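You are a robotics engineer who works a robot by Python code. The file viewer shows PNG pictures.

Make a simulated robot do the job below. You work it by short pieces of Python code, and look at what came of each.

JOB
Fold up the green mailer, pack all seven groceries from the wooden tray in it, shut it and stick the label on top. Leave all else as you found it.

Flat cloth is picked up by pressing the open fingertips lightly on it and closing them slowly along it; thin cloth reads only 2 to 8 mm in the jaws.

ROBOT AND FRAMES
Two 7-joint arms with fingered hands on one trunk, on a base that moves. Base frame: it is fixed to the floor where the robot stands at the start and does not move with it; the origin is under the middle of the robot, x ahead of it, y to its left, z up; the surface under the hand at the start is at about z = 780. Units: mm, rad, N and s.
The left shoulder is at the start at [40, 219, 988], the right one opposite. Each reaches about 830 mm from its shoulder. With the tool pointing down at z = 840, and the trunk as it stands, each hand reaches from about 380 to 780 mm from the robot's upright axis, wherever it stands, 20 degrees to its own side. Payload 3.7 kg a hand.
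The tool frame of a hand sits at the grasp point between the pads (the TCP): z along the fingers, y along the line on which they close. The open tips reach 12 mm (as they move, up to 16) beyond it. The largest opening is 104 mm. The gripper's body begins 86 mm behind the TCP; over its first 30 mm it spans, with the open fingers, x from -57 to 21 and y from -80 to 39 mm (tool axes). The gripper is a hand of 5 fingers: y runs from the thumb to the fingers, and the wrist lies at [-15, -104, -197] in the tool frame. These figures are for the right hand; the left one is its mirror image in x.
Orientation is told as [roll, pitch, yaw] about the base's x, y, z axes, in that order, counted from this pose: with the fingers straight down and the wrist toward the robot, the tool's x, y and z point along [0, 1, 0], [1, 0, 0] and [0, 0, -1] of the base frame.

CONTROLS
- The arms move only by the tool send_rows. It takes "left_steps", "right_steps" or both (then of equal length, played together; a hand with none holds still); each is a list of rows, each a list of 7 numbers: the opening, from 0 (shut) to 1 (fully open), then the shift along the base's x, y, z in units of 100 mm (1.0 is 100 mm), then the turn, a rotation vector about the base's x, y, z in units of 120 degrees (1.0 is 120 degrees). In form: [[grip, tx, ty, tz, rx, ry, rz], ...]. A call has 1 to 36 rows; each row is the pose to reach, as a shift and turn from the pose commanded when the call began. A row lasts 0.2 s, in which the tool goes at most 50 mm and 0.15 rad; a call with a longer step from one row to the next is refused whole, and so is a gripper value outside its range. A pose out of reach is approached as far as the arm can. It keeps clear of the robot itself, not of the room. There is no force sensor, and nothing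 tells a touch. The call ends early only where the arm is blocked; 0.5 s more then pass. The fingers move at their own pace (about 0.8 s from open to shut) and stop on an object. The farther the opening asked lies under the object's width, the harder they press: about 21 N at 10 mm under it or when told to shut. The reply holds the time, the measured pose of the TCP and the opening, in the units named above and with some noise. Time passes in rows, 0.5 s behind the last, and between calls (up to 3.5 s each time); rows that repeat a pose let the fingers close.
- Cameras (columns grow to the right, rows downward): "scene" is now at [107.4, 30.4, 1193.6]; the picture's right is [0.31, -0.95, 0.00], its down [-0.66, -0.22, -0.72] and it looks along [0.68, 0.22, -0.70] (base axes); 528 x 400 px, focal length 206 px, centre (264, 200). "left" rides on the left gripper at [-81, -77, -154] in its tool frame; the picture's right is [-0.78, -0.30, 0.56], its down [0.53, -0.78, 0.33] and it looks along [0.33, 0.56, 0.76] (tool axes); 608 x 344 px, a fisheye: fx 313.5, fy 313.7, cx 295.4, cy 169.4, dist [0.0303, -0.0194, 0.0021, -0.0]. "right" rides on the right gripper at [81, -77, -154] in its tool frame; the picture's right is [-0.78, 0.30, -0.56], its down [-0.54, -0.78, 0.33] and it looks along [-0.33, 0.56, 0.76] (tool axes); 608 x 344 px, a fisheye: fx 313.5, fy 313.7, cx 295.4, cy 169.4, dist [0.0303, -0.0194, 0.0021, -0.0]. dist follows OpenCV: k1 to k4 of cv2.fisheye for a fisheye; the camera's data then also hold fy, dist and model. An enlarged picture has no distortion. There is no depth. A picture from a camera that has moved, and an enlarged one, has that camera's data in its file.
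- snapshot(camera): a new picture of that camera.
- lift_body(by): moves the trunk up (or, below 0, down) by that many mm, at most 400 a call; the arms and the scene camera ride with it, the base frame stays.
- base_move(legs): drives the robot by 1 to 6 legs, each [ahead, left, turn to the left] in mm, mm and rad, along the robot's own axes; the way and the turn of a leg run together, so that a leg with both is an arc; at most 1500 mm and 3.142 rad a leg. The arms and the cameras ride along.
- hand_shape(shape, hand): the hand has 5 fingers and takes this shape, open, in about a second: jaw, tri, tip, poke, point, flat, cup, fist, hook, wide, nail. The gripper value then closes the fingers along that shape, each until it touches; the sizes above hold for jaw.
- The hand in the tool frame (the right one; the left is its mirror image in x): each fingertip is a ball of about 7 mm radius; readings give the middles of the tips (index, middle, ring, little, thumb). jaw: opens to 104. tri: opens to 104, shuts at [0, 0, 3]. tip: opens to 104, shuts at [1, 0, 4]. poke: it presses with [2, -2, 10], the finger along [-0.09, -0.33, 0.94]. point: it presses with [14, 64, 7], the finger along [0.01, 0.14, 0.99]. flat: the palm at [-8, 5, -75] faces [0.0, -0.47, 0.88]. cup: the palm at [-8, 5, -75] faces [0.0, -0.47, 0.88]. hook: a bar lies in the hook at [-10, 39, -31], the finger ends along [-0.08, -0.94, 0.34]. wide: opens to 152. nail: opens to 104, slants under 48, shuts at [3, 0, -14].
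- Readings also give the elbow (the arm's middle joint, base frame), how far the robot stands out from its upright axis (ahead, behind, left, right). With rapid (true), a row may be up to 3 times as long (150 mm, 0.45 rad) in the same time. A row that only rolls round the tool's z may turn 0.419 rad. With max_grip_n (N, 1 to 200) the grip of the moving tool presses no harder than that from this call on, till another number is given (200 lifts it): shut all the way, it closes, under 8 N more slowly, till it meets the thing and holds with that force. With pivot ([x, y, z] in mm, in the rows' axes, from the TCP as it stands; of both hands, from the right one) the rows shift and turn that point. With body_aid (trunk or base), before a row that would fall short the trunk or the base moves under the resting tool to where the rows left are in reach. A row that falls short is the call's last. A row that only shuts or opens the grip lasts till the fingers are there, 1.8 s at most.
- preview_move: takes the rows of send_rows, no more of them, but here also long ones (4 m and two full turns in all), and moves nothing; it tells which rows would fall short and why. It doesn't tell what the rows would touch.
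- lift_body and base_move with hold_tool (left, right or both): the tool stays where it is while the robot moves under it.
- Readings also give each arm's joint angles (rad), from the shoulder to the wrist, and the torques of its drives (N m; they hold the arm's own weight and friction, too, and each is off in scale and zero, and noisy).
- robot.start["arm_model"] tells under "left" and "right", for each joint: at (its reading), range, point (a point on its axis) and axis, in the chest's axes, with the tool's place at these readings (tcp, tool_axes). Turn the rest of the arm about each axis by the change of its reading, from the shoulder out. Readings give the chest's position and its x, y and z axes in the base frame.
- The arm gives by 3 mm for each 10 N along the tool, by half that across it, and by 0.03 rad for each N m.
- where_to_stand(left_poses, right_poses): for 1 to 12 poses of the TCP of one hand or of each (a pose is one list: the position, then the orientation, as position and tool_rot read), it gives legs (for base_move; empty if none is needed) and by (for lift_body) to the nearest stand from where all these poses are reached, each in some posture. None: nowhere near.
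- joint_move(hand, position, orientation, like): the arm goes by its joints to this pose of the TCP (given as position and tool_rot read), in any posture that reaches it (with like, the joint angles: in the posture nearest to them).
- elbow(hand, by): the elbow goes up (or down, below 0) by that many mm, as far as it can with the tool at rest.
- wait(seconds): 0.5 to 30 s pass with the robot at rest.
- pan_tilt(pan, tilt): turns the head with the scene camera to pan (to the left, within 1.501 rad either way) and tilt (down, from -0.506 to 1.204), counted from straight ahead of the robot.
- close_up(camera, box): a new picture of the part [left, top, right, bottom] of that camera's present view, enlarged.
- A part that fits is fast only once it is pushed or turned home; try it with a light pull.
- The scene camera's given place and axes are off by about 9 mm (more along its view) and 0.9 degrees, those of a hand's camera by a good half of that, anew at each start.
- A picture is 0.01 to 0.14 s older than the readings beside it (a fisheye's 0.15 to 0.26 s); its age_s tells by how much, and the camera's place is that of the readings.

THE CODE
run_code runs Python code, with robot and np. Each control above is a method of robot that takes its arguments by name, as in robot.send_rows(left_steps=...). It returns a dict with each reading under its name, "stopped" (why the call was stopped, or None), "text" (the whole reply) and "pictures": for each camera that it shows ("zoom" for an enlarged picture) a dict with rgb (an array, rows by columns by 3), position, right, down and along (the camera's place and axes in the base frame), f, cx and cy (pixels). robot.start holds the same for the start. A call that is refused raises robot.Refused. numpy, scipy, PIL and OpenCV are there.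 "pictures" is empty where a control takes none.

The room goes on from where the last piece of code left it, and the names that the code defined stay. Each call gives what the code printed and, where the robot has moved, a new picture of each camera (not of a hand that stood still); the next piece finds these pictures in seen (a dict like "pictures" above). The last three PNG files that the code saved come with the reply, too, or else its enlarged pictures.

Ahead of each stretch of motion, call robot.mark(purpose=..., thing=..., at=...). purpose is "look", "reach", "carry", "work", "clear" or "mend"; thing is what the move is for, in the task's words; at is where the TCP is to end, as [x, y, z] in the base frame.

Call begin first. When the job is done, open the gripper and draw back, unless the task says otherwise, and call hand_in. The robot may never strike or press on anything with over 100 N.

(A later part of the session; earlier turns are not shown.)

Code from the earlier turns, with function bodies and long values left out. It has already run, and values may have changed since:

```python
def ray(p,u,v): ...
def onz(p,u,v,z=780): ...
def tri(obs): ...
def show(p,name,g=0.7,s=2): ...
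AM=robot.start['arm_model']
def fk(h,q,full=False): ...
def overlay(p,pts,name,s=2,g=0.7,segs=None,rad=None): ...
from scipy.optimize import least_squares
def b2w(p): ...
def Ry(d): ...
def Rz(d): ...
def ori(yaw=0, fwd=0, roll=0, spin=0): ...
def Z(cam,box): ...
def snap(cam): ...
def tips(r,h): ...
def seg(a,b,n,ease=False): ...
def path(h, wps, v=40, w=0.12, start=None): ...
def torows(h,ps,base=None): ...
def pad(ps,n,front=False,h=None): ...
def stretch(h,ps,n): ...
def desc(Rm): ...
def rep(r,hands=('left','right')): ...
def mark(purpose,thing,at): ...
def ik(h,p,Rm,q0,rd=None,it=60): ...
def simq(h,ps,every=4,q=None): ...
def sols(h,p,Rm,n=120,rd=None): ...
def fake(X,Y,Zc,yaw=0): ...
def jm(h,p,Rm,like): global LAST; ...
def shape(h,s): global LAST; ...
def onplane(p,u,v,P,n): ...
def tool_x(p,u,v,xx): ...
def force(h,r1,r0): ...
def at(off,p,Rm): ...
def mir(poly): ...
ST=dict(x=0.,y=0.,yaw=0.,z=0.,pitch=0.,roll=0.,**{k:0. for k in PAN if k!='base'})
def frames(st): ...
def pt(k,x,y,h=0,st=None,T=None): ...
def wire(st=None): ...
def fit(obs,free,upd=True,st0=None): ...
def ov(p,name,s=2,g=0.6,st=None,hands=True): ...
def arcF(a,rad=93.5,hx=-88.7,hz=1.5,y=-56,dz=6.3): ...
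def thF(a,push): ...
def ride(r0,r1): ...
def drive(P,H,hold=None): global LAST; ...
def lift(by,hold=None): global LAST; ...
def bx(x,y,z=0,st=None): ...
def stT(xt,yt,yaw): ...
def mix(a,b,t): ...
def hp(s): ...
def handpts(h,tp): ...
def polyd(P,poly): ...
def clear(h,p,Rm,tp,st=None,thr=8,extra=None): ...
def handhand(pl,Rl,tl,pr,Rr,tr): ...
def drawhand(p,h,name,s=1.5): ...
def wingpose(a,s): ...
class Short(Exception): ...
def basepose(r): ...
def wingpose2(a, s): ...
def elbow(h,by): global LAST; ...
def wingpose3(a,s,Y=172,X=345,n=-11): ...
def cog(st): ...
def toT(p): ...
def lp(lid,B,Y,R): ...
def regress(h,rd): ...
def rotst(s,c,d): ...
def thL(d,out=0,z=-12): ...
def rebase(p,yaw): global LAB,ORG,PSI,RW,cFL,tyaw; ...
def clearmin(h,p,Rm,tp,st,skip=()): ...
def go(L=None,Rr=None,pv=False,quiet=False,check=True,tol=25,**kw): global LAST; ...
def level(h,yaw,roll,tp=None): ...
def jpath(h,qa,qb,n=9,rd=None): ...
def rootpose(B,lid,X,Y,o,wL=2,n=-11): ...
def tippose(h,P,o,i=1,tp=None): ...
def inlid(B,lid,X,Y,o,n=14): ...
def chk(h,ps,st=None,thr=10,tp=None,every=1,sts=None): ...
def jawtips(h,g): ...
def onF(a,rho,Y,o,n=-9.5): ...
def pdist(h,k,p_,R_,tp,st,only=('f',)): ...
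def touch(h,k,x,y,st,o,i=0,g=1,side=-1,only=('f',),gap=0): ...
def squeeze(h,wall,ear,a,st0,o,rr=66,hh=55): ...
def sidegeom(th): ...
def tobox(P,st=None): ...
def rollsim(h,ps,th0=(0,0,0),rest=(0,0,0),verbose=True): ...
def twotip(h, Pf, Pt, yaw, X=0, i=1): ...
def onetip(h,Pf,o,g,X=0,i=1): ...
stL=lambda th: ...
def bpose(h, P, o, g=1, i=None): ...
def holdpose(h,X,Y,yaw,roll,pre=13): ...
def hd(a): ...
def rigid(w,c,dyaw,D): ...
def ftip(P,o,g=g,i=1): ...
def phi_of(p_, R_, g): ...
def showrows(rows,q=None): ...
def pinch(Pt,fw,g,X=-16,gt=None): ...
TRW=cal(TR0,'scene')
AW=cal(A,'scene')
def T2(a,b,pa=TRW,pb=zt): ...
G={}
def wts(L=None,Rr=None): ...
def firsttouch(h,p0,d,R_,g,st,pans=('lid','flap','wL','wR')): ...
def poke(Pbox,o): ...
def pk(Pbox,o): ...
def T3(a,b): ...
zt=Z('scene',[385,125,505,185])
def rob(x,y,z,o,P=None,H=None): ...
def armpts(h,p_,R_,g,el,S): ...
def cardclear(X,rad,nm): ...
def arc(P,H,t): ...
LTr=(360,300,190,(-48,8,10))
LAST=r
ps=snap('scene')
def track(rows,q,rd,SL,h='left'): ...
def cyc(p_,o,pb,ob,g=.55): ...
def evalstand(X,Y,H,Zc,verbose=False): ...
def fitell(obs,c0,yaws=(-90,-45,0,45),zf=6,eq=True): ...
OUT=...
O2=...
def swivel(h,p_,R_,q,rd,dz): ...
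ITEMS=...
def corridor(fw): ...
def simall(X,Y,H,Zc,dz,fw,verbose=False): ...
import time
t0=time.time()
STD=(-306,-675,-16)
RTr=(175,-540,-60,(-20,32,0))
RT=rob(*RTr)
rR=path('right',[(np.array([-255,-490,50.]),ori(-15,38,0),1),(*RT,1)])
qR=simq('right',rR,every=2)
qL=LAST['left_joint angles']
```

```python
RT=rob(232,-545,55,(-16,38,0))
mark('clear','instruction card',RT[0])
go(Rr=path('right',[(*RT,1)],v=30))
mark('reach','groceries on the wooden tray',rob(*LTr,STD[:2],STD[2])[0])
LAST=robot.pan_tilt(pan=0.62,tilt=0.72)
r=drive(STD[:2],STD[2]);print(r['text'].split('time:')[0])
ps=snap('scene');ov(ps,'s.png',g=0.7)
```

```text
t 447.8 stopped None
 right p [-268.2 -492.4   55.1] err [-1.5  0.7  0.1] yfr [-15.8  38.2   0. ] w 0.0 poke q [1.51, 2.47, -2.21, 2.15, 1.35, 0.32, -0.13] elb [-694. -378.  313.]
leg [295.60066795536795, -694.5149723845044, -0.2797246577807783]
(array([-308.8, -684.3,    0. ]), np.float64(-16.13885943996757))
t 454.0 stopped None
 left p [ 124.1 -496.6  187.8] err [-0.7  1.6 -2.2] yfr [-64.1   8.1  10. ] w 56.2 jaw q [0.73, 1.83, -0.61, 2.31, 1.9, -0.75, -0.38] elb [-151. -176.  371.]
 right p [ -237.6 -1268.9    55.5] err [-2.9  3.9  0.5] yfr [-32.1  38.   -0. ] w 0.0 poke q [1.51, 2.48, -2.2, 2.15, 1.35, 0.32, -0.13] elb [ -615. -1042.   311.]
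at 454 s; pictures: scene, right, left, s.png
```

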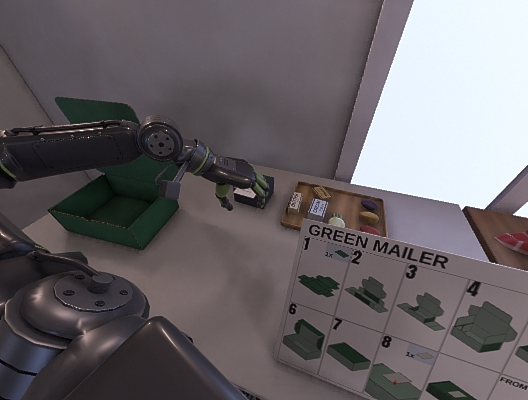

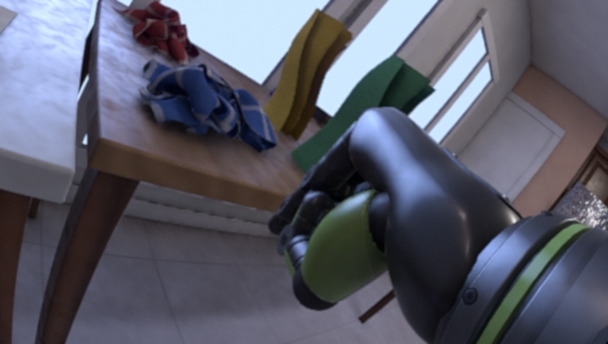

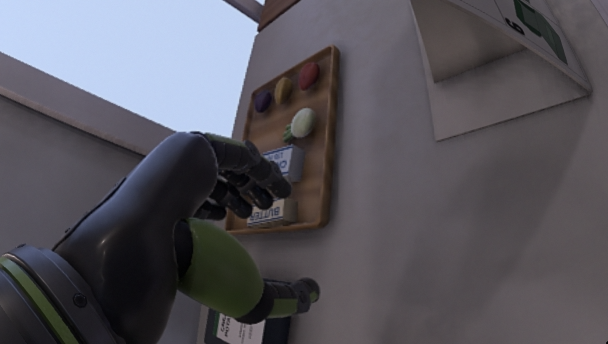

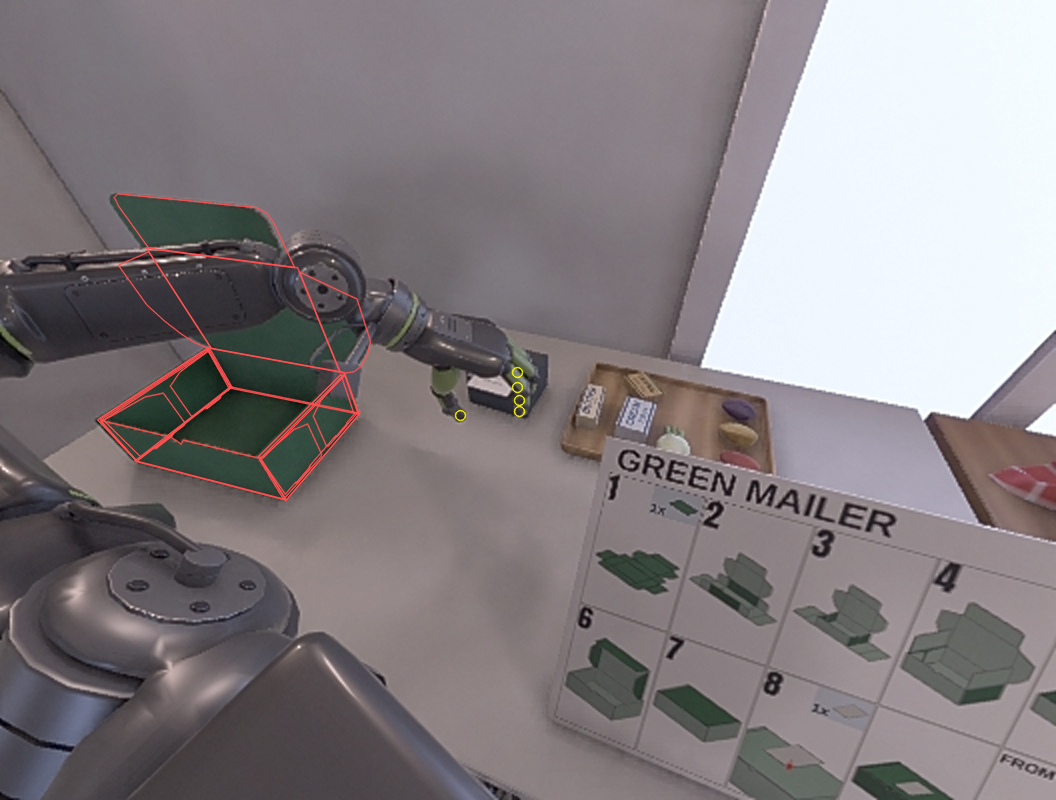

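```python
zt2=Z('scene',[275,165,395,245]);show(zt2,'t.png',g=0.7,s=2)
zh=Z('left',[200,30,400,240]);show(zh,'h.png',g=0.7,s=1.6)
zc=Z('scene',[270,295,528,400]);show(zc,'c.png',g=0.8,s=2.2)
```

```text
at 454 s; pictures: t.png, h.png, c.png
```

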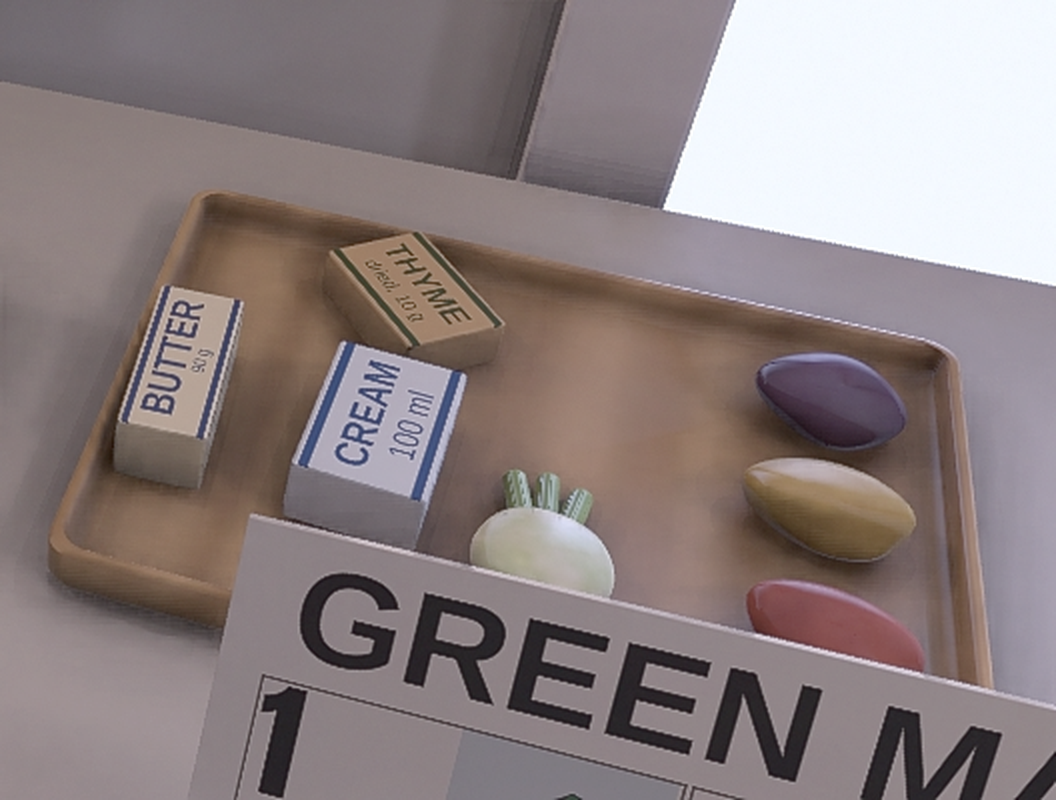

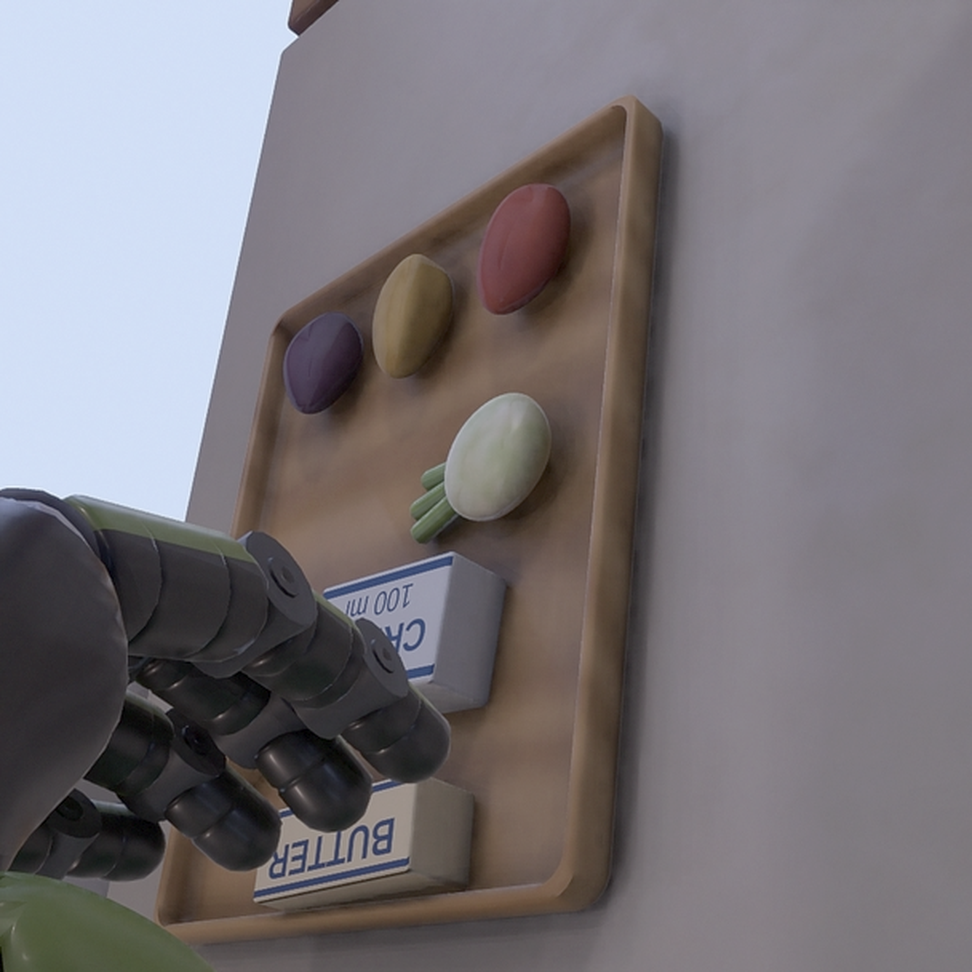

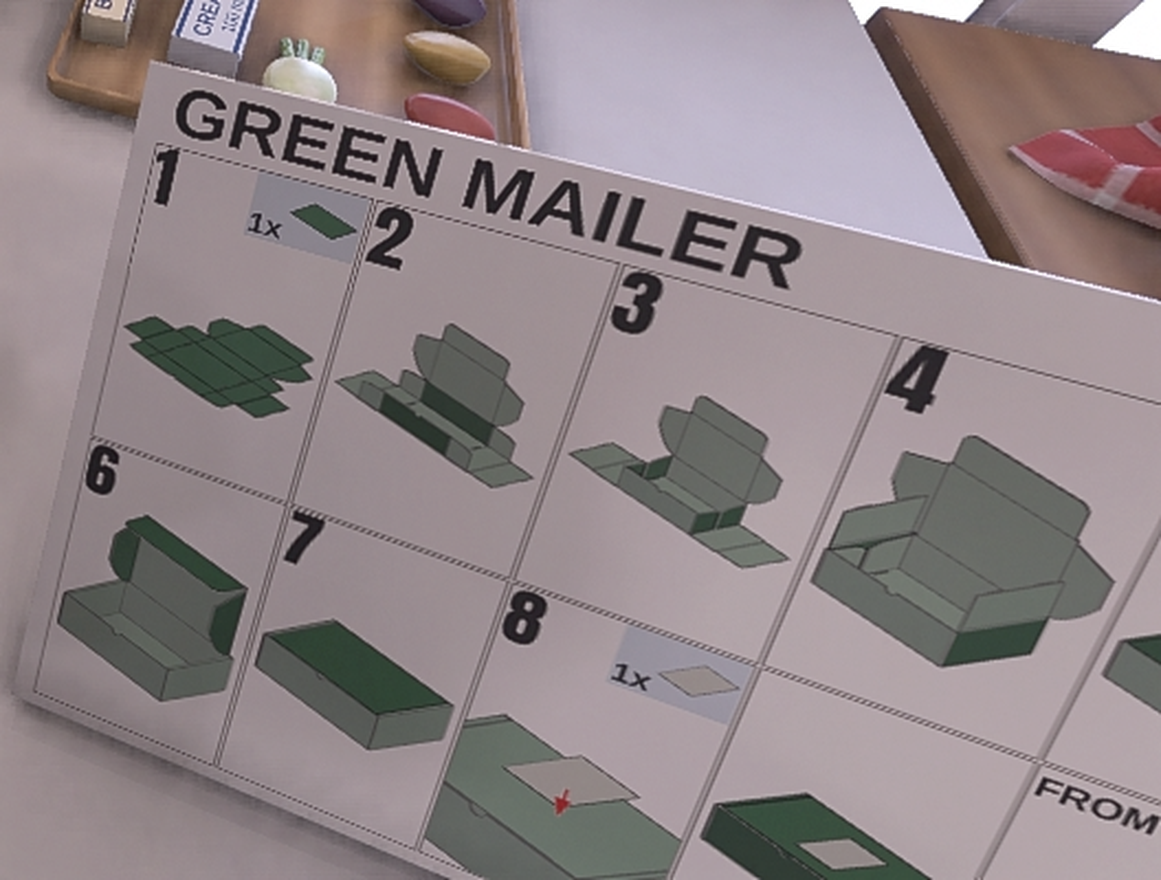

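```python
def rect(name,pts2,ptsT,extra={}):
    P=[]
    for i,(a,b) in enumerate(zip(pts2,ptsT)):
        obs=[(zt2,a[0]/2,a[1]/2),(zt,b[0]/2,b[1]/2)]
        if i in extra: obs.append((zh,extra[i][0]/1.6,extra[i][1]/1.6))
        X,r=tri(obs);P.append(X);print('  ',X.round(1),r)
    P=np.array(P);c=P.mean(0);d=(P[0]+P[1]-P[2]-P[3])/2;w=(P[0]+P[3]-P[1]-P[2])/2
    print(name,c.round(1),'len',np.linalg.norm(d).round(1),np.degrees(np.arctan2(d[1],d[0])).round(1),'wid',np.linalg.norm(w).round(1),np.degrees(np.arctan2(w[1],w[0])).round(1));return c
rect('butter',[(163,285),(244,300),(206,439),(117,421)],[(174,321),(240,320),(344,422),(273,425)],{2:(437,779),3:(410,869),0:(254,902)})
rect('cream',[(342,342),(467,374),(424,503),(291,463)],[(345,334),(449,337),(533,431),(421,427)],{2:(455,552),3:(434,684)})
rect('thyme',[(420,232),(505,323),(414,348),(329,252)],[(272,249),(409,301),(373,332),(231,275)])
O3={'pur':[(756,381),(772,359),(815,352),(865,366),(897,395),(907,422),(895,441),(860,450),(815,440),(775,408)],'yel':[(743,480),(760,463),(805,458),(860,473),(900,497),(915,520),(903,543),(868,562),(815,552),(765,520)],'red':[(747,605),(758,586),(790,580),(850,595),(900,625),(923,658)],'fen':[(470,555),(485,522),(530,507),(580,522),(608,555),(614,585)]}
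O4={'pur':[(284,375),(295,337),(325,314),(350,320),(363,350),(350,385),(315,413),(295,405)],'yel':[(373,330),(385,283),(415,254),(442,268),(454,298),(440,345),(405,377),(382,365)],'red':[(478,272),(490,222),(520,188),(550,187),(570,215),(560,262),(525,300),(495,312)],'fen':[(445,475),(460,430),(490,400),(525,395),(550,430),(540,475),(510,508),(478,520),(455,505)]}
for k in OUT:
    print(k,fitell([(zt,2,OUT[k]),(zt2,2,O3[k]),(zh,1.6,O4[k])],G[k],eq=False)[0])
print('stalks',[tri([(zt2,a[0]/2,a[1]/2),(zh,b[0]/1.6,b[1]/1.6)]) for a,b in [((513,476),(418,537)),((548,478),(416,512)),((583,493),(425,480))]])
print('rim',[onz(zt2,u/2,v/2,z).round(1) for u,v,z in [(52,535,19),(66,528,19),(195,200,19),(207,200,19),(945,345,19),(935,360,19)]], [onz(zh,u/1.6,v/1.6,19).round(1) for u,v in [(545,884),(555,897),(170,924),(165,932)]])
print('card corner',onplane(zt2,250/2,514/2,np.array([0,-643,0.]),np.array([0,1,0.])),onz(zt2,250/2,514/2,264))
```

```text
[ 404.7 -566.2   33.1] [1.0, 1.3, 2.2]
   [ 407.6 -599.7   32.8] [0.3, 0.3]
   [ 315.3 -602.9   31.5] [2.6, 3.7, 6.3]
   [ 314.3 -568.6   33.6] [1.1, 1.5, 2.5]
butter [ 360.5 -584.4   32.8] len 91.4 1.8 wid 34.0 93.4
   [ 392.8 -643.3   34. ] [0.4, 0.4]
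   [ 391.3 -694.2   33.1] [0.6, 0.6]
   [ 310.2 -687.9   33.4] [0.9, 2.3, 3.1]
   [ 313.8 -636.9   33.3] [1.1, 1.2, 2.2]
cream [ 352.  -665.6   33.5] len 80.3 -4.6 wid 51.0 87.2
   [ 493.1 -664.4   24.4] [0.1, 0.1]
   [ 439.4 -706.6   25.1] [0.2, 0.2]
   [ 410.3 -672.2   24.7] [0.2, 0.2]
   [ 464.4 -627.9   24.8] [0.6, 0.6]
thyme [ 451.8 -667.8   24.7] len 45.7 -50.9 wid 69.2 38.7
pur (np.float64(0.0), array([ 433.7, -832.7,   26.4,    0. ,   -1. , -115. ]))
yel (np.float64(0.0), array([ 368.8, -830.2,   31.7,   -0. ,   -1. , -110.1]))
red (np.float64(0.0), array([ 303. , -834.5,   31.6,    0. ,   -1. , -118.4]))
fen (np.float64(27.22), array([ 305.6, -733.8,   26.7,   21.5,   15.5, -121.6]))
stalks [(array([ 354.4, -719.3,   16.1]), [0.7, 0.7]), (array([ 358. , -732.4,   16. ]), [0.7, 0.7]), (array([ 353.3, -745.8,   16.9]), [0.5, 0.5])]
rim [array([ 261.2, -557.2,   19. ]), array([ 266.5, -561.3,   19. ]), array([ 489.9, -562.1,   19. ]), array([ 491.8, -567.4,   19. ]), array([ 495.2, -885.4,   19. ]), array([ 483.2, -880.7,   19. ])] [array([ 262.4, -563.4,   19. ]), array([ 257.6, -558.7,   19. ]), array([ 485.3, -569. ,   19. ]), array([ 488.2, -565.8,   19. ])]
card corner [  18.6 -643.   297.6] [  52.2 -640.9  264. ]
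at 454 s; pictures: none, as the robot has not moved
```

```python
def fitell(obs,c0,yaws=(60,),zf=6):
    rays=[ray(p_,u/s,v/s) for p_,s,pts in obs for u,v in pts]
    def f(x):
        a,b,c=x[2],x[3],x[4];C=np.array([x[0],x[1],zf+c]);M=np.diag([1/a,1/b,1/c])@Rz(x[5]).T;o=[]
        for o_,d in rays:
            O=M@(o_-C);D=M@d;D/=np.linalg.norm(D);o.append((np.linalg.norm(np.cross(O,D))-1)*18)
        return np.r_[o,(b-c-1)*0.15]
    s=least_squares(f,[*c0[:2],26,17,16,yaws[0]],bounds=([0,-1000,10,10,10,-200],[600,0,50,40,40,200]));return round(s.cost,1),s.x.round(1)
for k in OUT:
    print(k,fitell([(zt,2,OUT[k]),(zt2,2,O3[k])]+([(TRW,2,O2[k])] if k in O2 else []),G[k]),fitell([(zh,1.6,O4[k])],G[k]))
```

```text
pur (np.float64(11.5), array([ 440.3, -837.5,   27.5,   22.9,   14.7,   72.5])) (np.float64(0.5), array([ 436.3, -839.2,   25.1,   18.1,   17. ,   61.2]))
yel (np.float64(7.2), array([ 374.8, -833.5,   30.7,   21.3,   14.1,   82.8])) (np.float64(0.8), array([ 370.2, -835.6,   29.9,   17.7,   16.6,   80.9]))
red (np.float64(3.0), array([ 304.2, -832. ,   29.7,   21.4,   14.9,   77.9])) (np.float64(1.7), array([ 301.8, -837.4,   27.7,   17.3,   16.2,   59.2]))
fen (np.float64(1.7), array([ 307.1, -732.8,   26.1,   24. ,   14.8,   57.1])) (np.float64(0.2), array([ 301.9, -734.6,   25.8,   18.4,   17.4,   51.2]))
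at 454 s; pictures: none, as the robot has not moved
```

```python
def SLnow(h='left'):
    p0,h0=basepose(LAST);return np.array([p0[0],p0[1],b2w(LAST['chest position'])[2]])+Rz(h0)@[39.3,220.9 if h=='left' else -220.9,0]
def report(rows,h='left',every=3,q=None):
    q=LAST[h+'_joint angles'] if q is None else q;S=SLnow(h)
    for i,w in enumerate(rows):
        q,e,el=ik(h,w[0],w[1],q)
        if i%every==0 or i==len(rows)-1 or e>0.02: print(i,w[0].round(),'IK!' if e>0.02 else '',np.round(q,1).tolist(),el.round(),'card',cardclear(*armpts(h,w[0],w[1],w[2],el,S)),clear(h,w[0],w[1],jawtips(h,w[2]),thr=8,extra=el))
    return q
for nm,P,o,g in [('butter',(-33,52,23),(0,-6,15),.45),('cream',(-22,-52,18),(0,0,15),.6),('thyme',(-22,-52,42),(0,0,20),.55),('fen',(35,62,19),(0,8,10),.6),('red',(52,8,20),(-12,15,0),.5),('yel',(52,-42,20),(-12,15,0),.5),('pur',(55,-88,22),(0,25,0),.5)]:
    w=bpose('left',P,o,g);print(nm,clearmin('left',w[0],w[1],jawtips('left',g),ST),clear('left',w[0],w[1],jawtips('left',g),thr=6))
ob=(-87.5,-6,15);Rb_=ori(*ob);gb=34/104
pg=at(jawtips('left',gb)[4],np.array([359,-584.4+24,28]),Rb_);print(pg,(jawtips('left',gb)@Rb_.T+pg).round())
hv=pg+[-4,0,55]
rL=path('left',[(hv,Rb_,0.52)]);report(rL+path('left',[(pg,Rb_,.52)],start=rL[-1]),every=2);go(L=rL,pv=True);
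```

```text
butter (np.float64(4.751179189280277), 'base:f0_8') ['base:f0_8=5']
cream (np.float64(2.9136863693677633), 'base:f0_8') ['base:f0_8=3', 'base:th10=5', 'table:f0_8=6']
thyme (np.float64(17.767204359053718), 'F:th5') []
fen (np.float64(0.2561485381167081), 'base:th10') ['base:th10=0', 'B:f1_4=4', 'table:th10=3']
red (np.float64(-5.56905603711765), 'B:f1_5') ['base:th10=-2', 'B:f0_6=5', 'B:f1_5=-6', 'B:f2_6=-2', 'B:f3_8=2', 'lid:f1_2=2', 'lid:f2_2=5', 'table:th10=1']
yel (np.float64(-5.56905603711765), 'B:f1_5') ['base:th10=-2', 'B:f0_6=5', 'B:f1_5=-6', 'B:f2_6=-2', 'B:f3_8=2', 'lid:f1_2=2', 'lid:f2_2=5', 'table:th10=1']
pur (np.float64(-5.555712748099395), 'base:th10') ['base:th10=-6', 'B:f0_8=4', 'B:f1_6=-0', 'B:f2_8=5', 'table:th10=-3']
[ 360.  -585.4   28.2] [[ 357. -609.   21.]
 [ 373. -608.   25.]
 [ 388. -609.   33.]
 [ 399. -611.   50.]
 [ 359. -560.   28.]]
0 [ 158. -511.  175.]  [0.6, 1.6, -0.4, 2.2, 1.7, -1.0, -0.4] [-103. -187.  313.] card (121, 'f0_0') []
2 [ 224. -536.  144.]  [0.8, 1.1, -0.5, 1.9, 1.5, -1.3, -0.5] [ -25. -244.  220.] card (139, 'cam') []
4 [ 290. -560.  114.]  [0.9, 0.9, -0.6, 1.6, 1.4, -1.4, -0.7] [  25. -304.  200.] card (148, 'cam') []
6 [ 356. -585.   83.]  [1.1, 0.7, -0.7, 1.2, 1.3, -1.4, -1.0] [  66. -370.  204.] card (177, 'upper') []
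8 [ 360. -585.   28.]  [1.0, 0.7, -0.7, 1.2, 1.3, -1.3, -1.1] [  59. -374.  183.] card (174, 'upper') []
7 rows every row is in reach
at 454 s; pictures: scene
```

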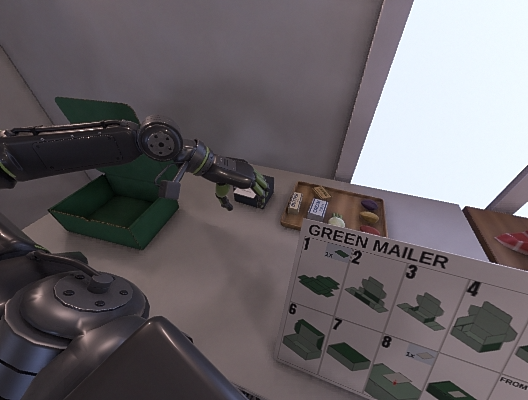

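```python
mark('reach','butter',pg)
go(L=rL)
def boxw(c,L,Wd,H,a):
    Q=[np.array(c[:2].tolist()+[0])+Rz(a)@[sx*L/2,sy*Wd/2,0] for sx,sy in [(1,1),(1,-1),(-1,-1),(-1,1)]];S=[]
    for i in range(4):
        S+=[(Q[i]+[0,0,c[2]],Q[(i+1)%4]+[0,0,c[2]]),(Q[i]+[0,0,c[2]],Q[i]+[0,0,c[2]-H])]
    return S
IT={'butter':(np.array([360.7,-584.4,33]),91,34,27,2.5),'cream':(np.array([352.5,-665.5,33.5]),80,51,27.5,-3.5),'thyme':(np.array([451.8,-667.8,24.7]),69,45.5,18.7,39)}
def ovi(p_,name,s=1.6,g=0.7): overlay(p_,tips(LAST,'left'),name,s=s,g=g,segs=sum([boxw(*v) for v in IT.values()],[]),rad=7)
zh=Z('left',[130,60,420,344]);ovi(zh,'h.png')
zt3=Z('scene',[275,165,395,245]);ovi(zt3,'t.png',s=2)
```

```text
t 455.9 stopped None
 left p [ 355.6 -584.3   79.9] err [-0.4  1.1 -3.3] yfr [-87.5  -5.9  14.8] w 55.4 jaw q [1.09, 0.7, -0.76, 1.23, 1.35, -1.36, -1.01] elb [  70. -363.  210.]
at 456 s; pictures: scene, left, h.png, t.png
```

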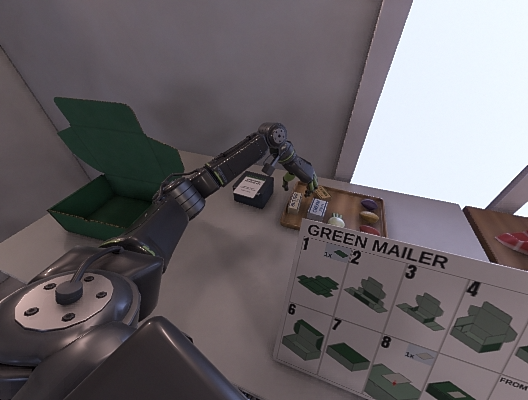

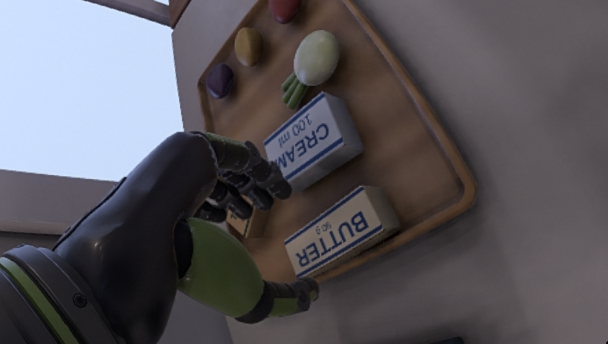

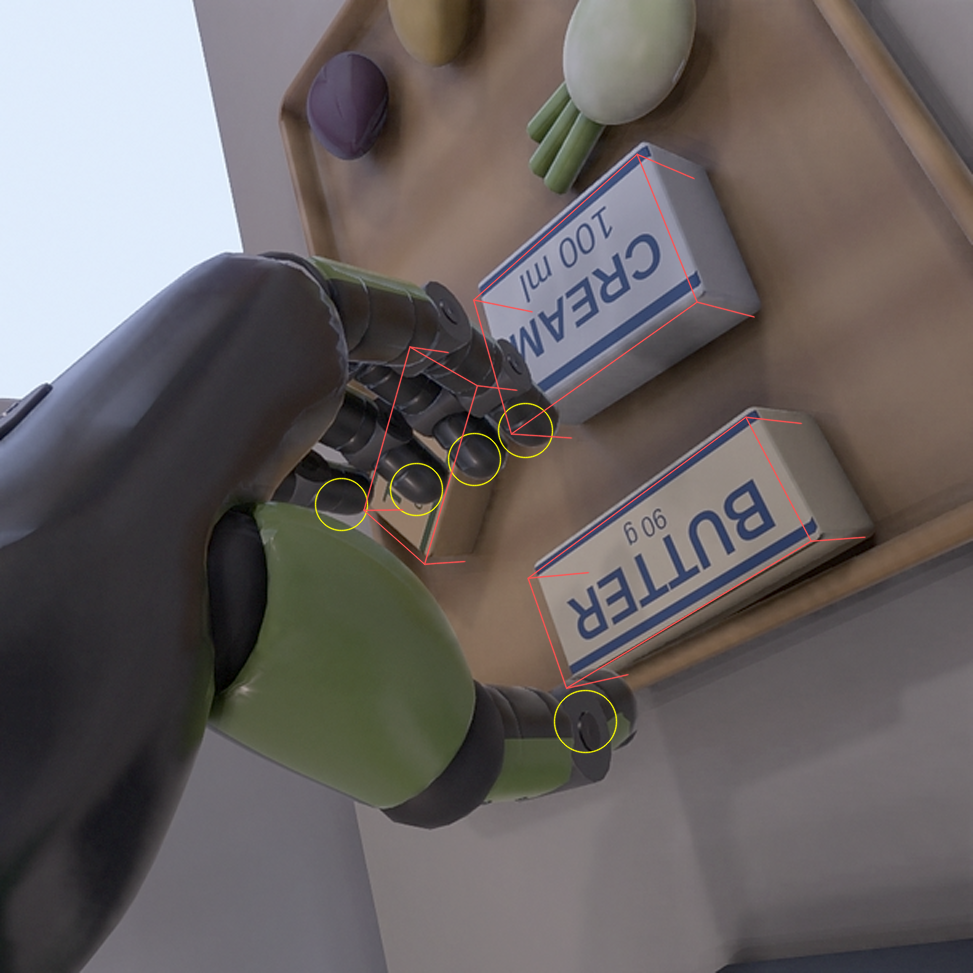

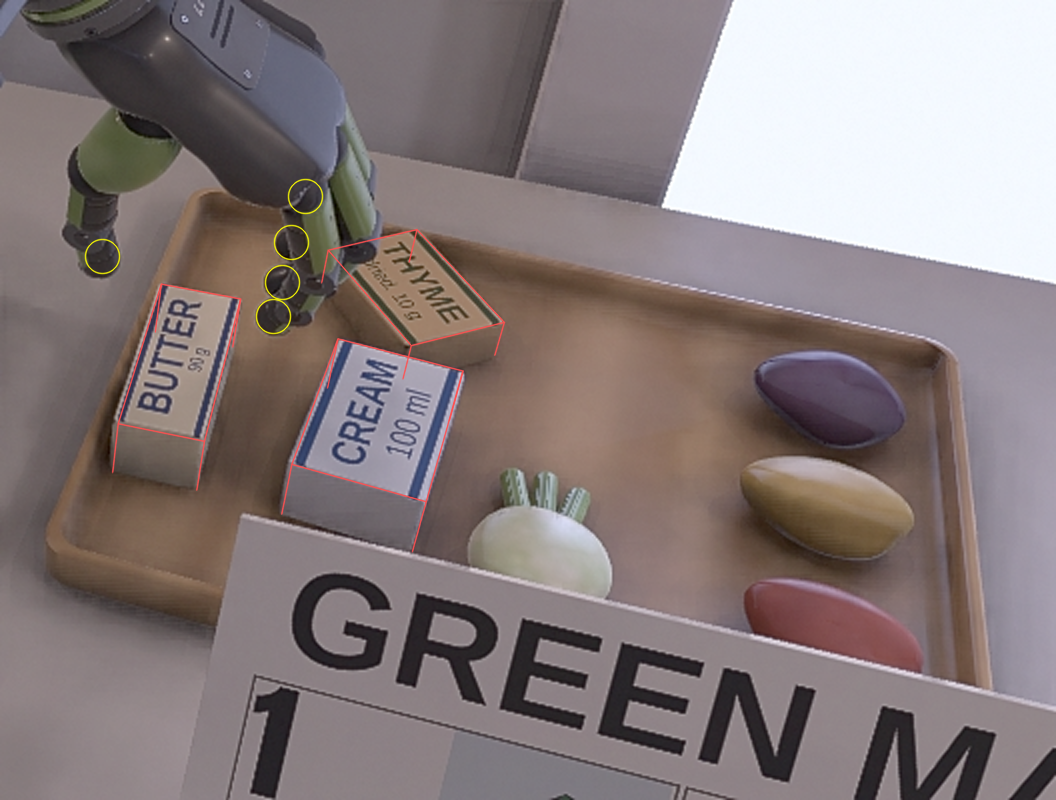

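```python
pg1=pg+[-1,-1,1.5]
rL=path('left',[(pg1+[0,0,14],Rb_,0.52,1),(pg1,Rb_,0.52,2),(pg1,Rb_,0.15,3)]);rL=pad(rL,len(rL)+1)
go(L=rL,max_grip_n=12);print(tips(LAST,'left').round(1))
zh=Z('left',[170,100,420,344]);ovi(zh,'h.png')
```

```text
t 458.8 stopped None
 left p [ 358.8 -583.2   28.8] err [-0.2  3.2 -0.9] yfr [-87.4  -5.9  14.9] w 33.8 jaw q [1.01, 0.68, -0.77, 1.17, 1.33, -1.26, -1.08] elb [  61. -367.  189.]
[[ 355.6 -604.3   21.4]
 [ 371.5 -603.6   26.6]
 [ 387.4 -605.    34.3]
 [ 397.9 -602.4   49.6]
 [ 357.1 -558.4   29.4]]
at 459 s; pictures: scene, left, h.png
```

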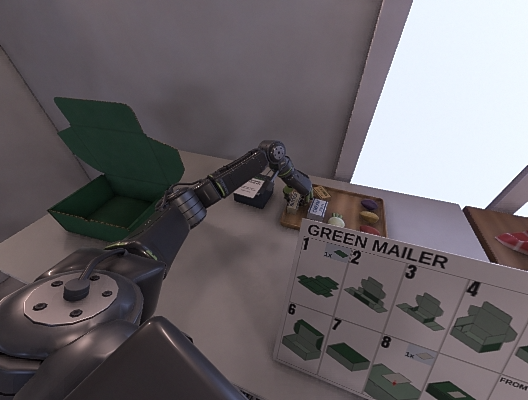

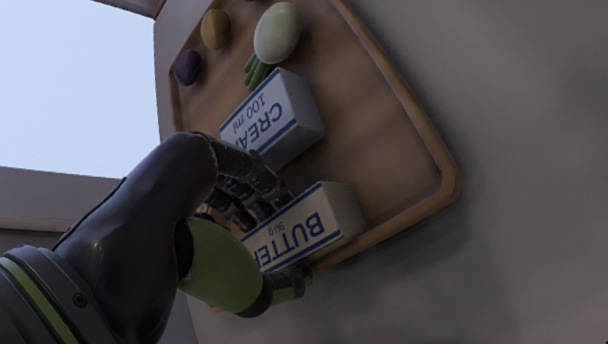

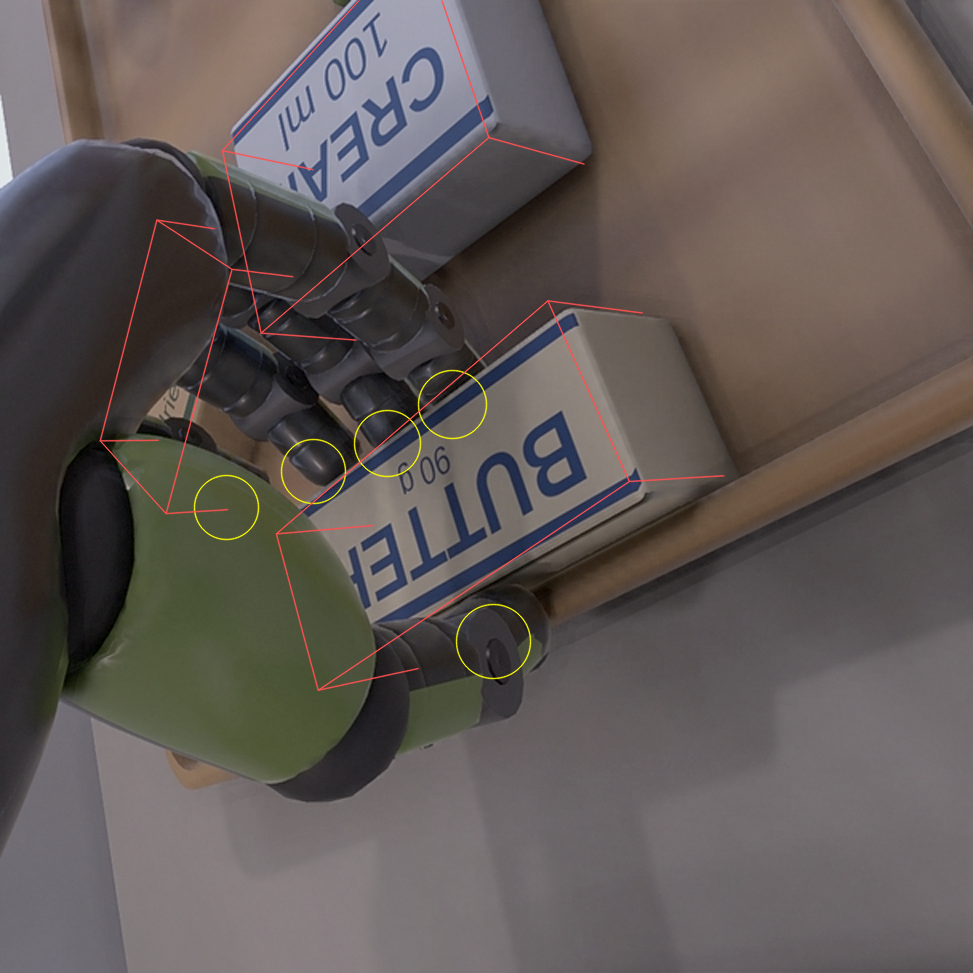

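```python
def corr_(g,fw=6,z=138,roll=10): return [(np.array([300,-495,z-8.]),ori(-62,fw*0.5,roll),g),(np.array([150,-285,z]),ori(-30,fw,roll),g)]
def trip(pick,Rp,place,Rq,g,fw=6,z=138,roll=10,dxh=0):
    v1,v2=corr_(g,fw,z,roll)
    return [(pick+[-2,0,25],Rp,g),(pick+[-10,10,75],Rp,g),v1,v2,(np.array([place[0]+dxh,place[1]-15,z-5]),Rq,g),(place+[0,0,45],Rq,g),(place,Rq,g,3)]
pb,Rq,_=bpose('left',(-31,52,26.5),(0,-6,15))
oc=(-93.5,0,14);Rc_=ori(*oc);pc=np.array([350,-665.5,21.]);
for fw,z in [(6,138),(0,138),(16,138)]:
    W_=trip(pg1,Rb_,pb,Rq,0.15,fw,z,dxh=8);rF=path('left',W_,v=45,w=.14)
    rB=path('left',[(w[0],w[1],0.5) for w in W_[-2:1:-1]]+[(pc+[-5,5,60],Rc_,.6)],start=rF[-1],v=45,w=.14)
    print(fw,z,len(rF),len(rB));report(rF+rB,every=5)
go(L=rF,pv=True);
```

```text
6 138 25 20
0 [ 357. -586.   55.]  [1.1, 0.7, -0.8, 1.2, 1.3, -1.3, -1.0] [  64. -365.  197.] card (179, 'upper') []
5 [ 312. -515.  124.]  [0.9, 1.0, -0.6, 1.6, 1.4, -1.3, -0.6] [  15. -281.  215.] card (178, 'cam') []
10 [ 200. -355.  135.]  [0.5, 2.0, -0.7, 2.0, 1.9, -0.5, -0.4] [-162. -191.  420.] card (233, 'upper') []
15 [ 121. -169.  136.]  [0.7, 2.3, -1.2, 1.9, 2.2, -0.4, -0.6] [-248. -207.  458.] card (233, 'upper') []
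20 [ 79.  -7. 102.]  [0.7, 2.2, -1.4, 1.5, 2.2, -0.5, -0.5] [-221. -195.  438.] card (233, 'upper') []
25 [75.  1. 72.]  [0.7, 2.1, -1.5, 1.4, 2.2, -0.4, -0.6] [-216. -187.  420.] card (233, 'upper') []
30 [ 112. -130.  135.]  [0.7, 2.3, -1.2, 1.8, 2.2, -0.4, -0.5] [-248. -208.  459.] card (233, 'upper') []
35 [ 175. -320.  137.]  [0.6, 2.1, -0.9, 2.0, 2.0, -0.4, -0.5] [-196. -195.  439.] card (233, 'upper') []
40 [ 300. -495.  130.]  [0.8, 1.0, -0.4, 1.6, 1.4, -1.3, -0.5] [  -2. -271.  199.] card (180, 'cam') []
44 [ 345. -660.   81.]  [1.1, 0.5, -0.7, 1.2, 1.3, -1.4, -1.1] [  77. -412.  190.] card (151, 'upper') []
0 138 25 20
0 [ 357. -586.   55.]  [1.1, 0.7, -0.8, 1.2, 1.3, -1.3, -1.0] [  64. -365.  197.] card (179, 'upper') []
5 [ 312. -515.  124.]  [1.0, 1.0, -0.6, 1.6, 1.4, -1.3, -0.6] [  20. -285.  217.] card (174, 'cam') []
10 [ 200. -355.  135.]  [0.5, 1.9, -0.7, 2.0, 1.8, -0.6, -0.3] [-152. -187.  404.] card (232, 'cam') []
15 [ 121. -169.  136.]  [0.7, 2.2, -1.2, 1.9, 2.0, -0.5, -0.4] [-243. -205.  455.] card (233, 'upper') []
20 [ 79.  -7. 102.]  [0.7, 2.1, -1.4, 1.5, 2.1, -0.5, -0.5] [-229. -191.  428.] card (233, 'upper') []
25 [75.  1. 72.]  [0.8, 2.1, -1.5, 1.4, 2.1, -0.5, -0.5] [-224. -185.  411.] card (233, 'upper') []
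30 [ 112. -130.  135.]  [0.7, 2.2, -1.2, 1.8, 2.0, -0.5, -0.4] [-245. -204.  454.] card (233, 'upper') []
35 [ 175. -320.  137.]  [0.5, 2.1, -0.8, 2.0, 1.9, -0.5, -0.3] [-185. -194.  435.] card (233, 'upper') []
40 [ 300. -495.  130.]  [0.8, 1.0, -0.4, 1.6, 1.3, -1.4, -0.5] [   6. -278.  200.] card (175, 'cam') []
44 [ 345. -660.   81.]  [1.1, 0.5, -0.6, 1.2, 1.3, -1.4, -1.1] [  76. -413.  189.] card (150, 'upper') []
16 138 25 20
0 [ 357. -586.   55.]  [1.1, 0.7, -0.8, 1.2, 1.3, -1.3, -1.0] [  64. -365.  197.] card (179, 'upper') []
5 [ 312. -515.  124.]  [0.9, 1.0, -0.6, 1.6, 1.5, -1.2, -0.7] [   7. -273.  211.] card (184, 'cam') []
10 [ 200. -355.  135.]  [0.6, 2.0, -0.9, 2.0, 2.3, -0.3, -0.8] [-179. -188.  417.] card (233, 'upper') []
15 [ 121. -169.  136.]  [0.7, 2.3, -1.3, 1.9, 2.4, -0.3, -0.9] [-259. -208.  456.] card (233, 'upper') []
20 [ 79.  -7. 102.]  [0.5, 2.2, -1.4, 1.5, 2.5, -0.4, -0.7] [-202. -203.  456.] card (233, 'upper') []
25 [75.  1. 72.]  [0.5, 2.1, -1.4, 1.4, 2.5, -0.4, -0.7] [-199. -194.  437.] card (233, 'upper') []
30 [ 112. -130.  135.]  [0.7, 2.3, -1.3, 1.8, 2.4, -0.4, -0.8] [-251. -212.  466.] card (233, 'upper') []
35 [ 175. -320.  137.]  [0.8, 2.1, -1.1, 2.1, 2.4, -0.3, -0.9] [-219. -188.  420.] card (233, 'upper') []
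40 [ 300. -495.  130.]  [-0.8, 2.0, 0.5, 1.7, 2.3, -0.5, -0.9] [ -18. -246.  398.] card (188, 'cam') []
44 [ 345. -660.   81.] IK! [-1.1, 2.5, 0.7, 1.2, 2.8, -0.7, -1.5] [  77. -391.  413.] card (170, 'cam') []
25 rows every row is in reach
at 459 s; pictures: scene
```

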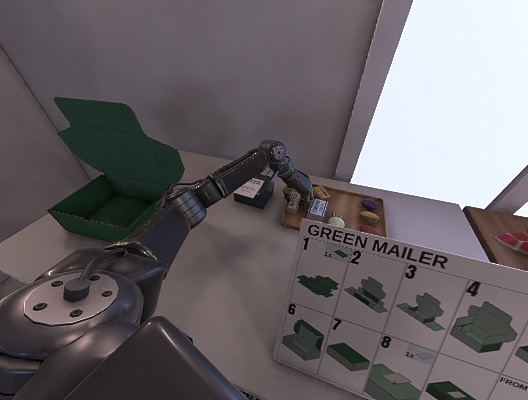

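```python
W_=trip(pg1,Rb_,pb,Rq,0.15,3,138,dxh=8);rF=path('left',W_[:-1],v=42,w=.13)
mark('carry','butter',pb)
go(L=rF)
zh=Z('left',[150,40,500,344]);ov(zh,'h.png',s=1.5,g=0.5)
zs=Z('scene',[30,150,200,270]);ov(zs,'s.png',g=0.5)
```

```text
t 464.3 stopped None
 left p [75.3  3.5 68.7] err [ 0.2  2.7 -2.8] yfr [ 4.3 -6.2 14.8] w 30.2 jaw q [0.83, 2.09, -1.5, 1.42, 2.08, -0.48, -0.5] elb [-225. -180.  407.]
at 464 s; pictures: scene, left, h.png, s.png
```

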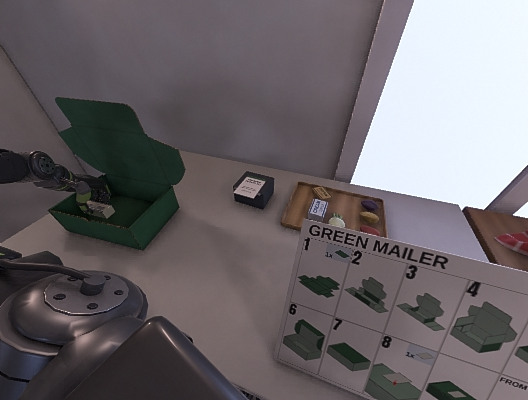

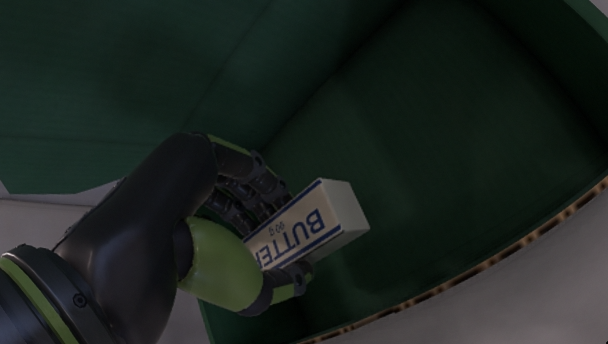

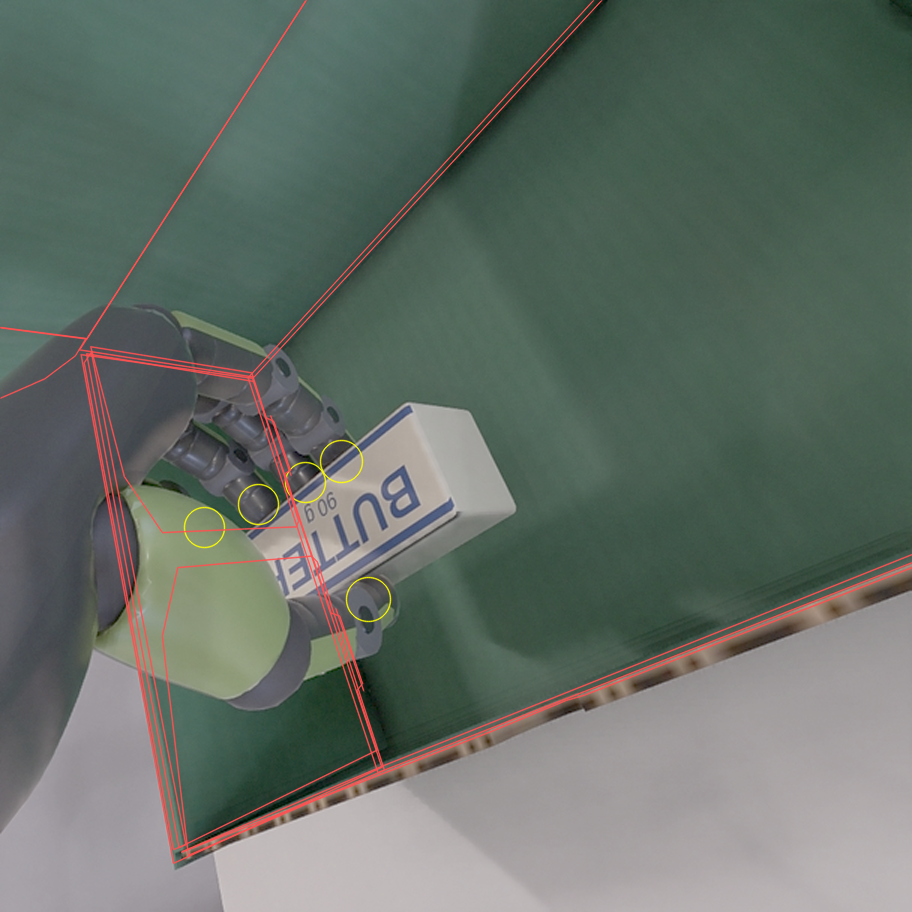

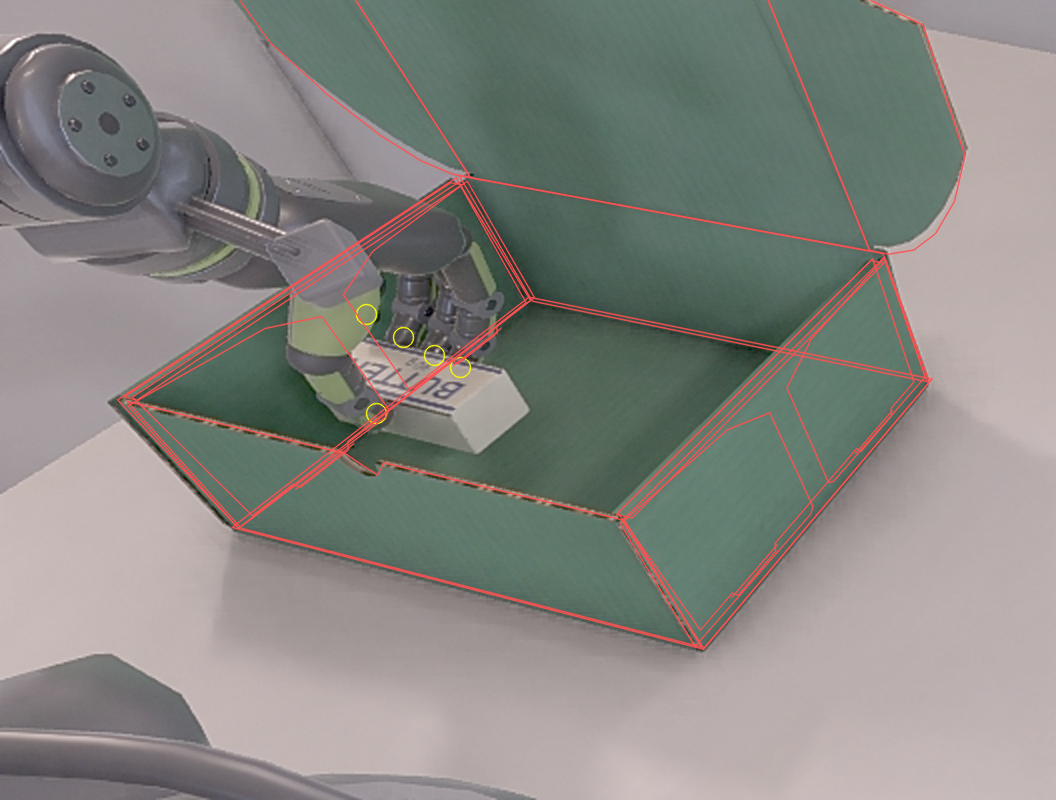

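```python
def back(place,Rq,gopen,nxt,fw=3,z=138,roll=10,dxh=5):
    v1,v2=corr_(nxt[2],fw,z,roll)
    return [(place+[0,0,40],Rq,gopen),(np.array([place[0]+dxh,place[1]-15,z-12]),Rq,gopen),v2,v1,nxt]
def bestback(start,place,Rq,gopen,nxt,q0):
    rg=np.array(AM['left']['range']);res=[]
    for fw in (-4,0,3,8,14):
        for z in (132,145,165):
            rows=path('left',back(place,Rq,gopen,nxt,fw,z),start=start,v=42,w=.13);q=q0;em=0;dq=0
            for w in rows:
                q1,e,el=ik('left',w[0],w[1],q);em=max(em,e);dq=max(dq,np.abs(q1-q).max());q=q1
            res.append((em>0.02,round(dq,2),fw,z,np.round(q,1).tolist(),el.round().tolist()))
    res.sort(key=lambda r:r[:2]);return res
rD=path('left',[(pb+[0,0,8],Rq,.15,2),(pb,Rq,.15,2),(pb,Rq,.46,3)])
q=LAST['left_joint angles']
for w in rD: q=ik('left',w[0],w[1],q)[0]
nxt=(pc+[-6,4,55],Rc_,.62)
res=bestback(rD[-1],pb,Rq,.46,nxt,q);print(*res[:4],sep='\n')
rB=path('left',back(pb,Rq,.46,nxt,*res[0][2:4]),start=rD[-1],v=42,w=.13)
go(L=rD,quiet=True);print(LAST['left_grip_width'])
mark('reach','cream',pc)
go(L=rB)
del IT['butter']
zh=Z('left',[130,60,420,344]);ovi(zh,'h.png')
zs=Z('scene',[30,150,200,270]);ov(zs,'s.png',g=0.5,hands=False)
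```

```text
(np.False_, np.float64(0.16), 14, 132, [1.2, 0.6, -1.0, 1.2, 1.5, -1.2, -1.1], [80.0, -390.0, 221.0])
(np.False_, np.float64(0.17), 14, 145, [1.2, 0.6, -0.9, 1.2, 1.5, -1.2, -1.1], [79.0, -392.0, 217.0])
(np.False_, np.float64(0.19), 14, 165, [1.1, 0.6, -0.9, 1.2, 1.5, -1.3, -1.1], [78.0, -396.0, 211.0])
(np.False_, np.float64(0.2), 8, 132, [1.1, 0.6, -0.8, 1.2, 1.4, -1.3, -1.1], [77.0, -399.0, 205.0])
46.7
t 471.6 stopped None
 left p [ 344.9 -661.8   73.7] err [ 0.9 -0.3 -2.3] yfr [-93.5  -0.1  14. ] w 62.7 jaw q [1.18, 0.63, -0.97, 1.17, 1.55, -1.22, -1.07] elb [  83. -386.  223.]
at 472 s; pictures: scene, left, h.png, s.png
```

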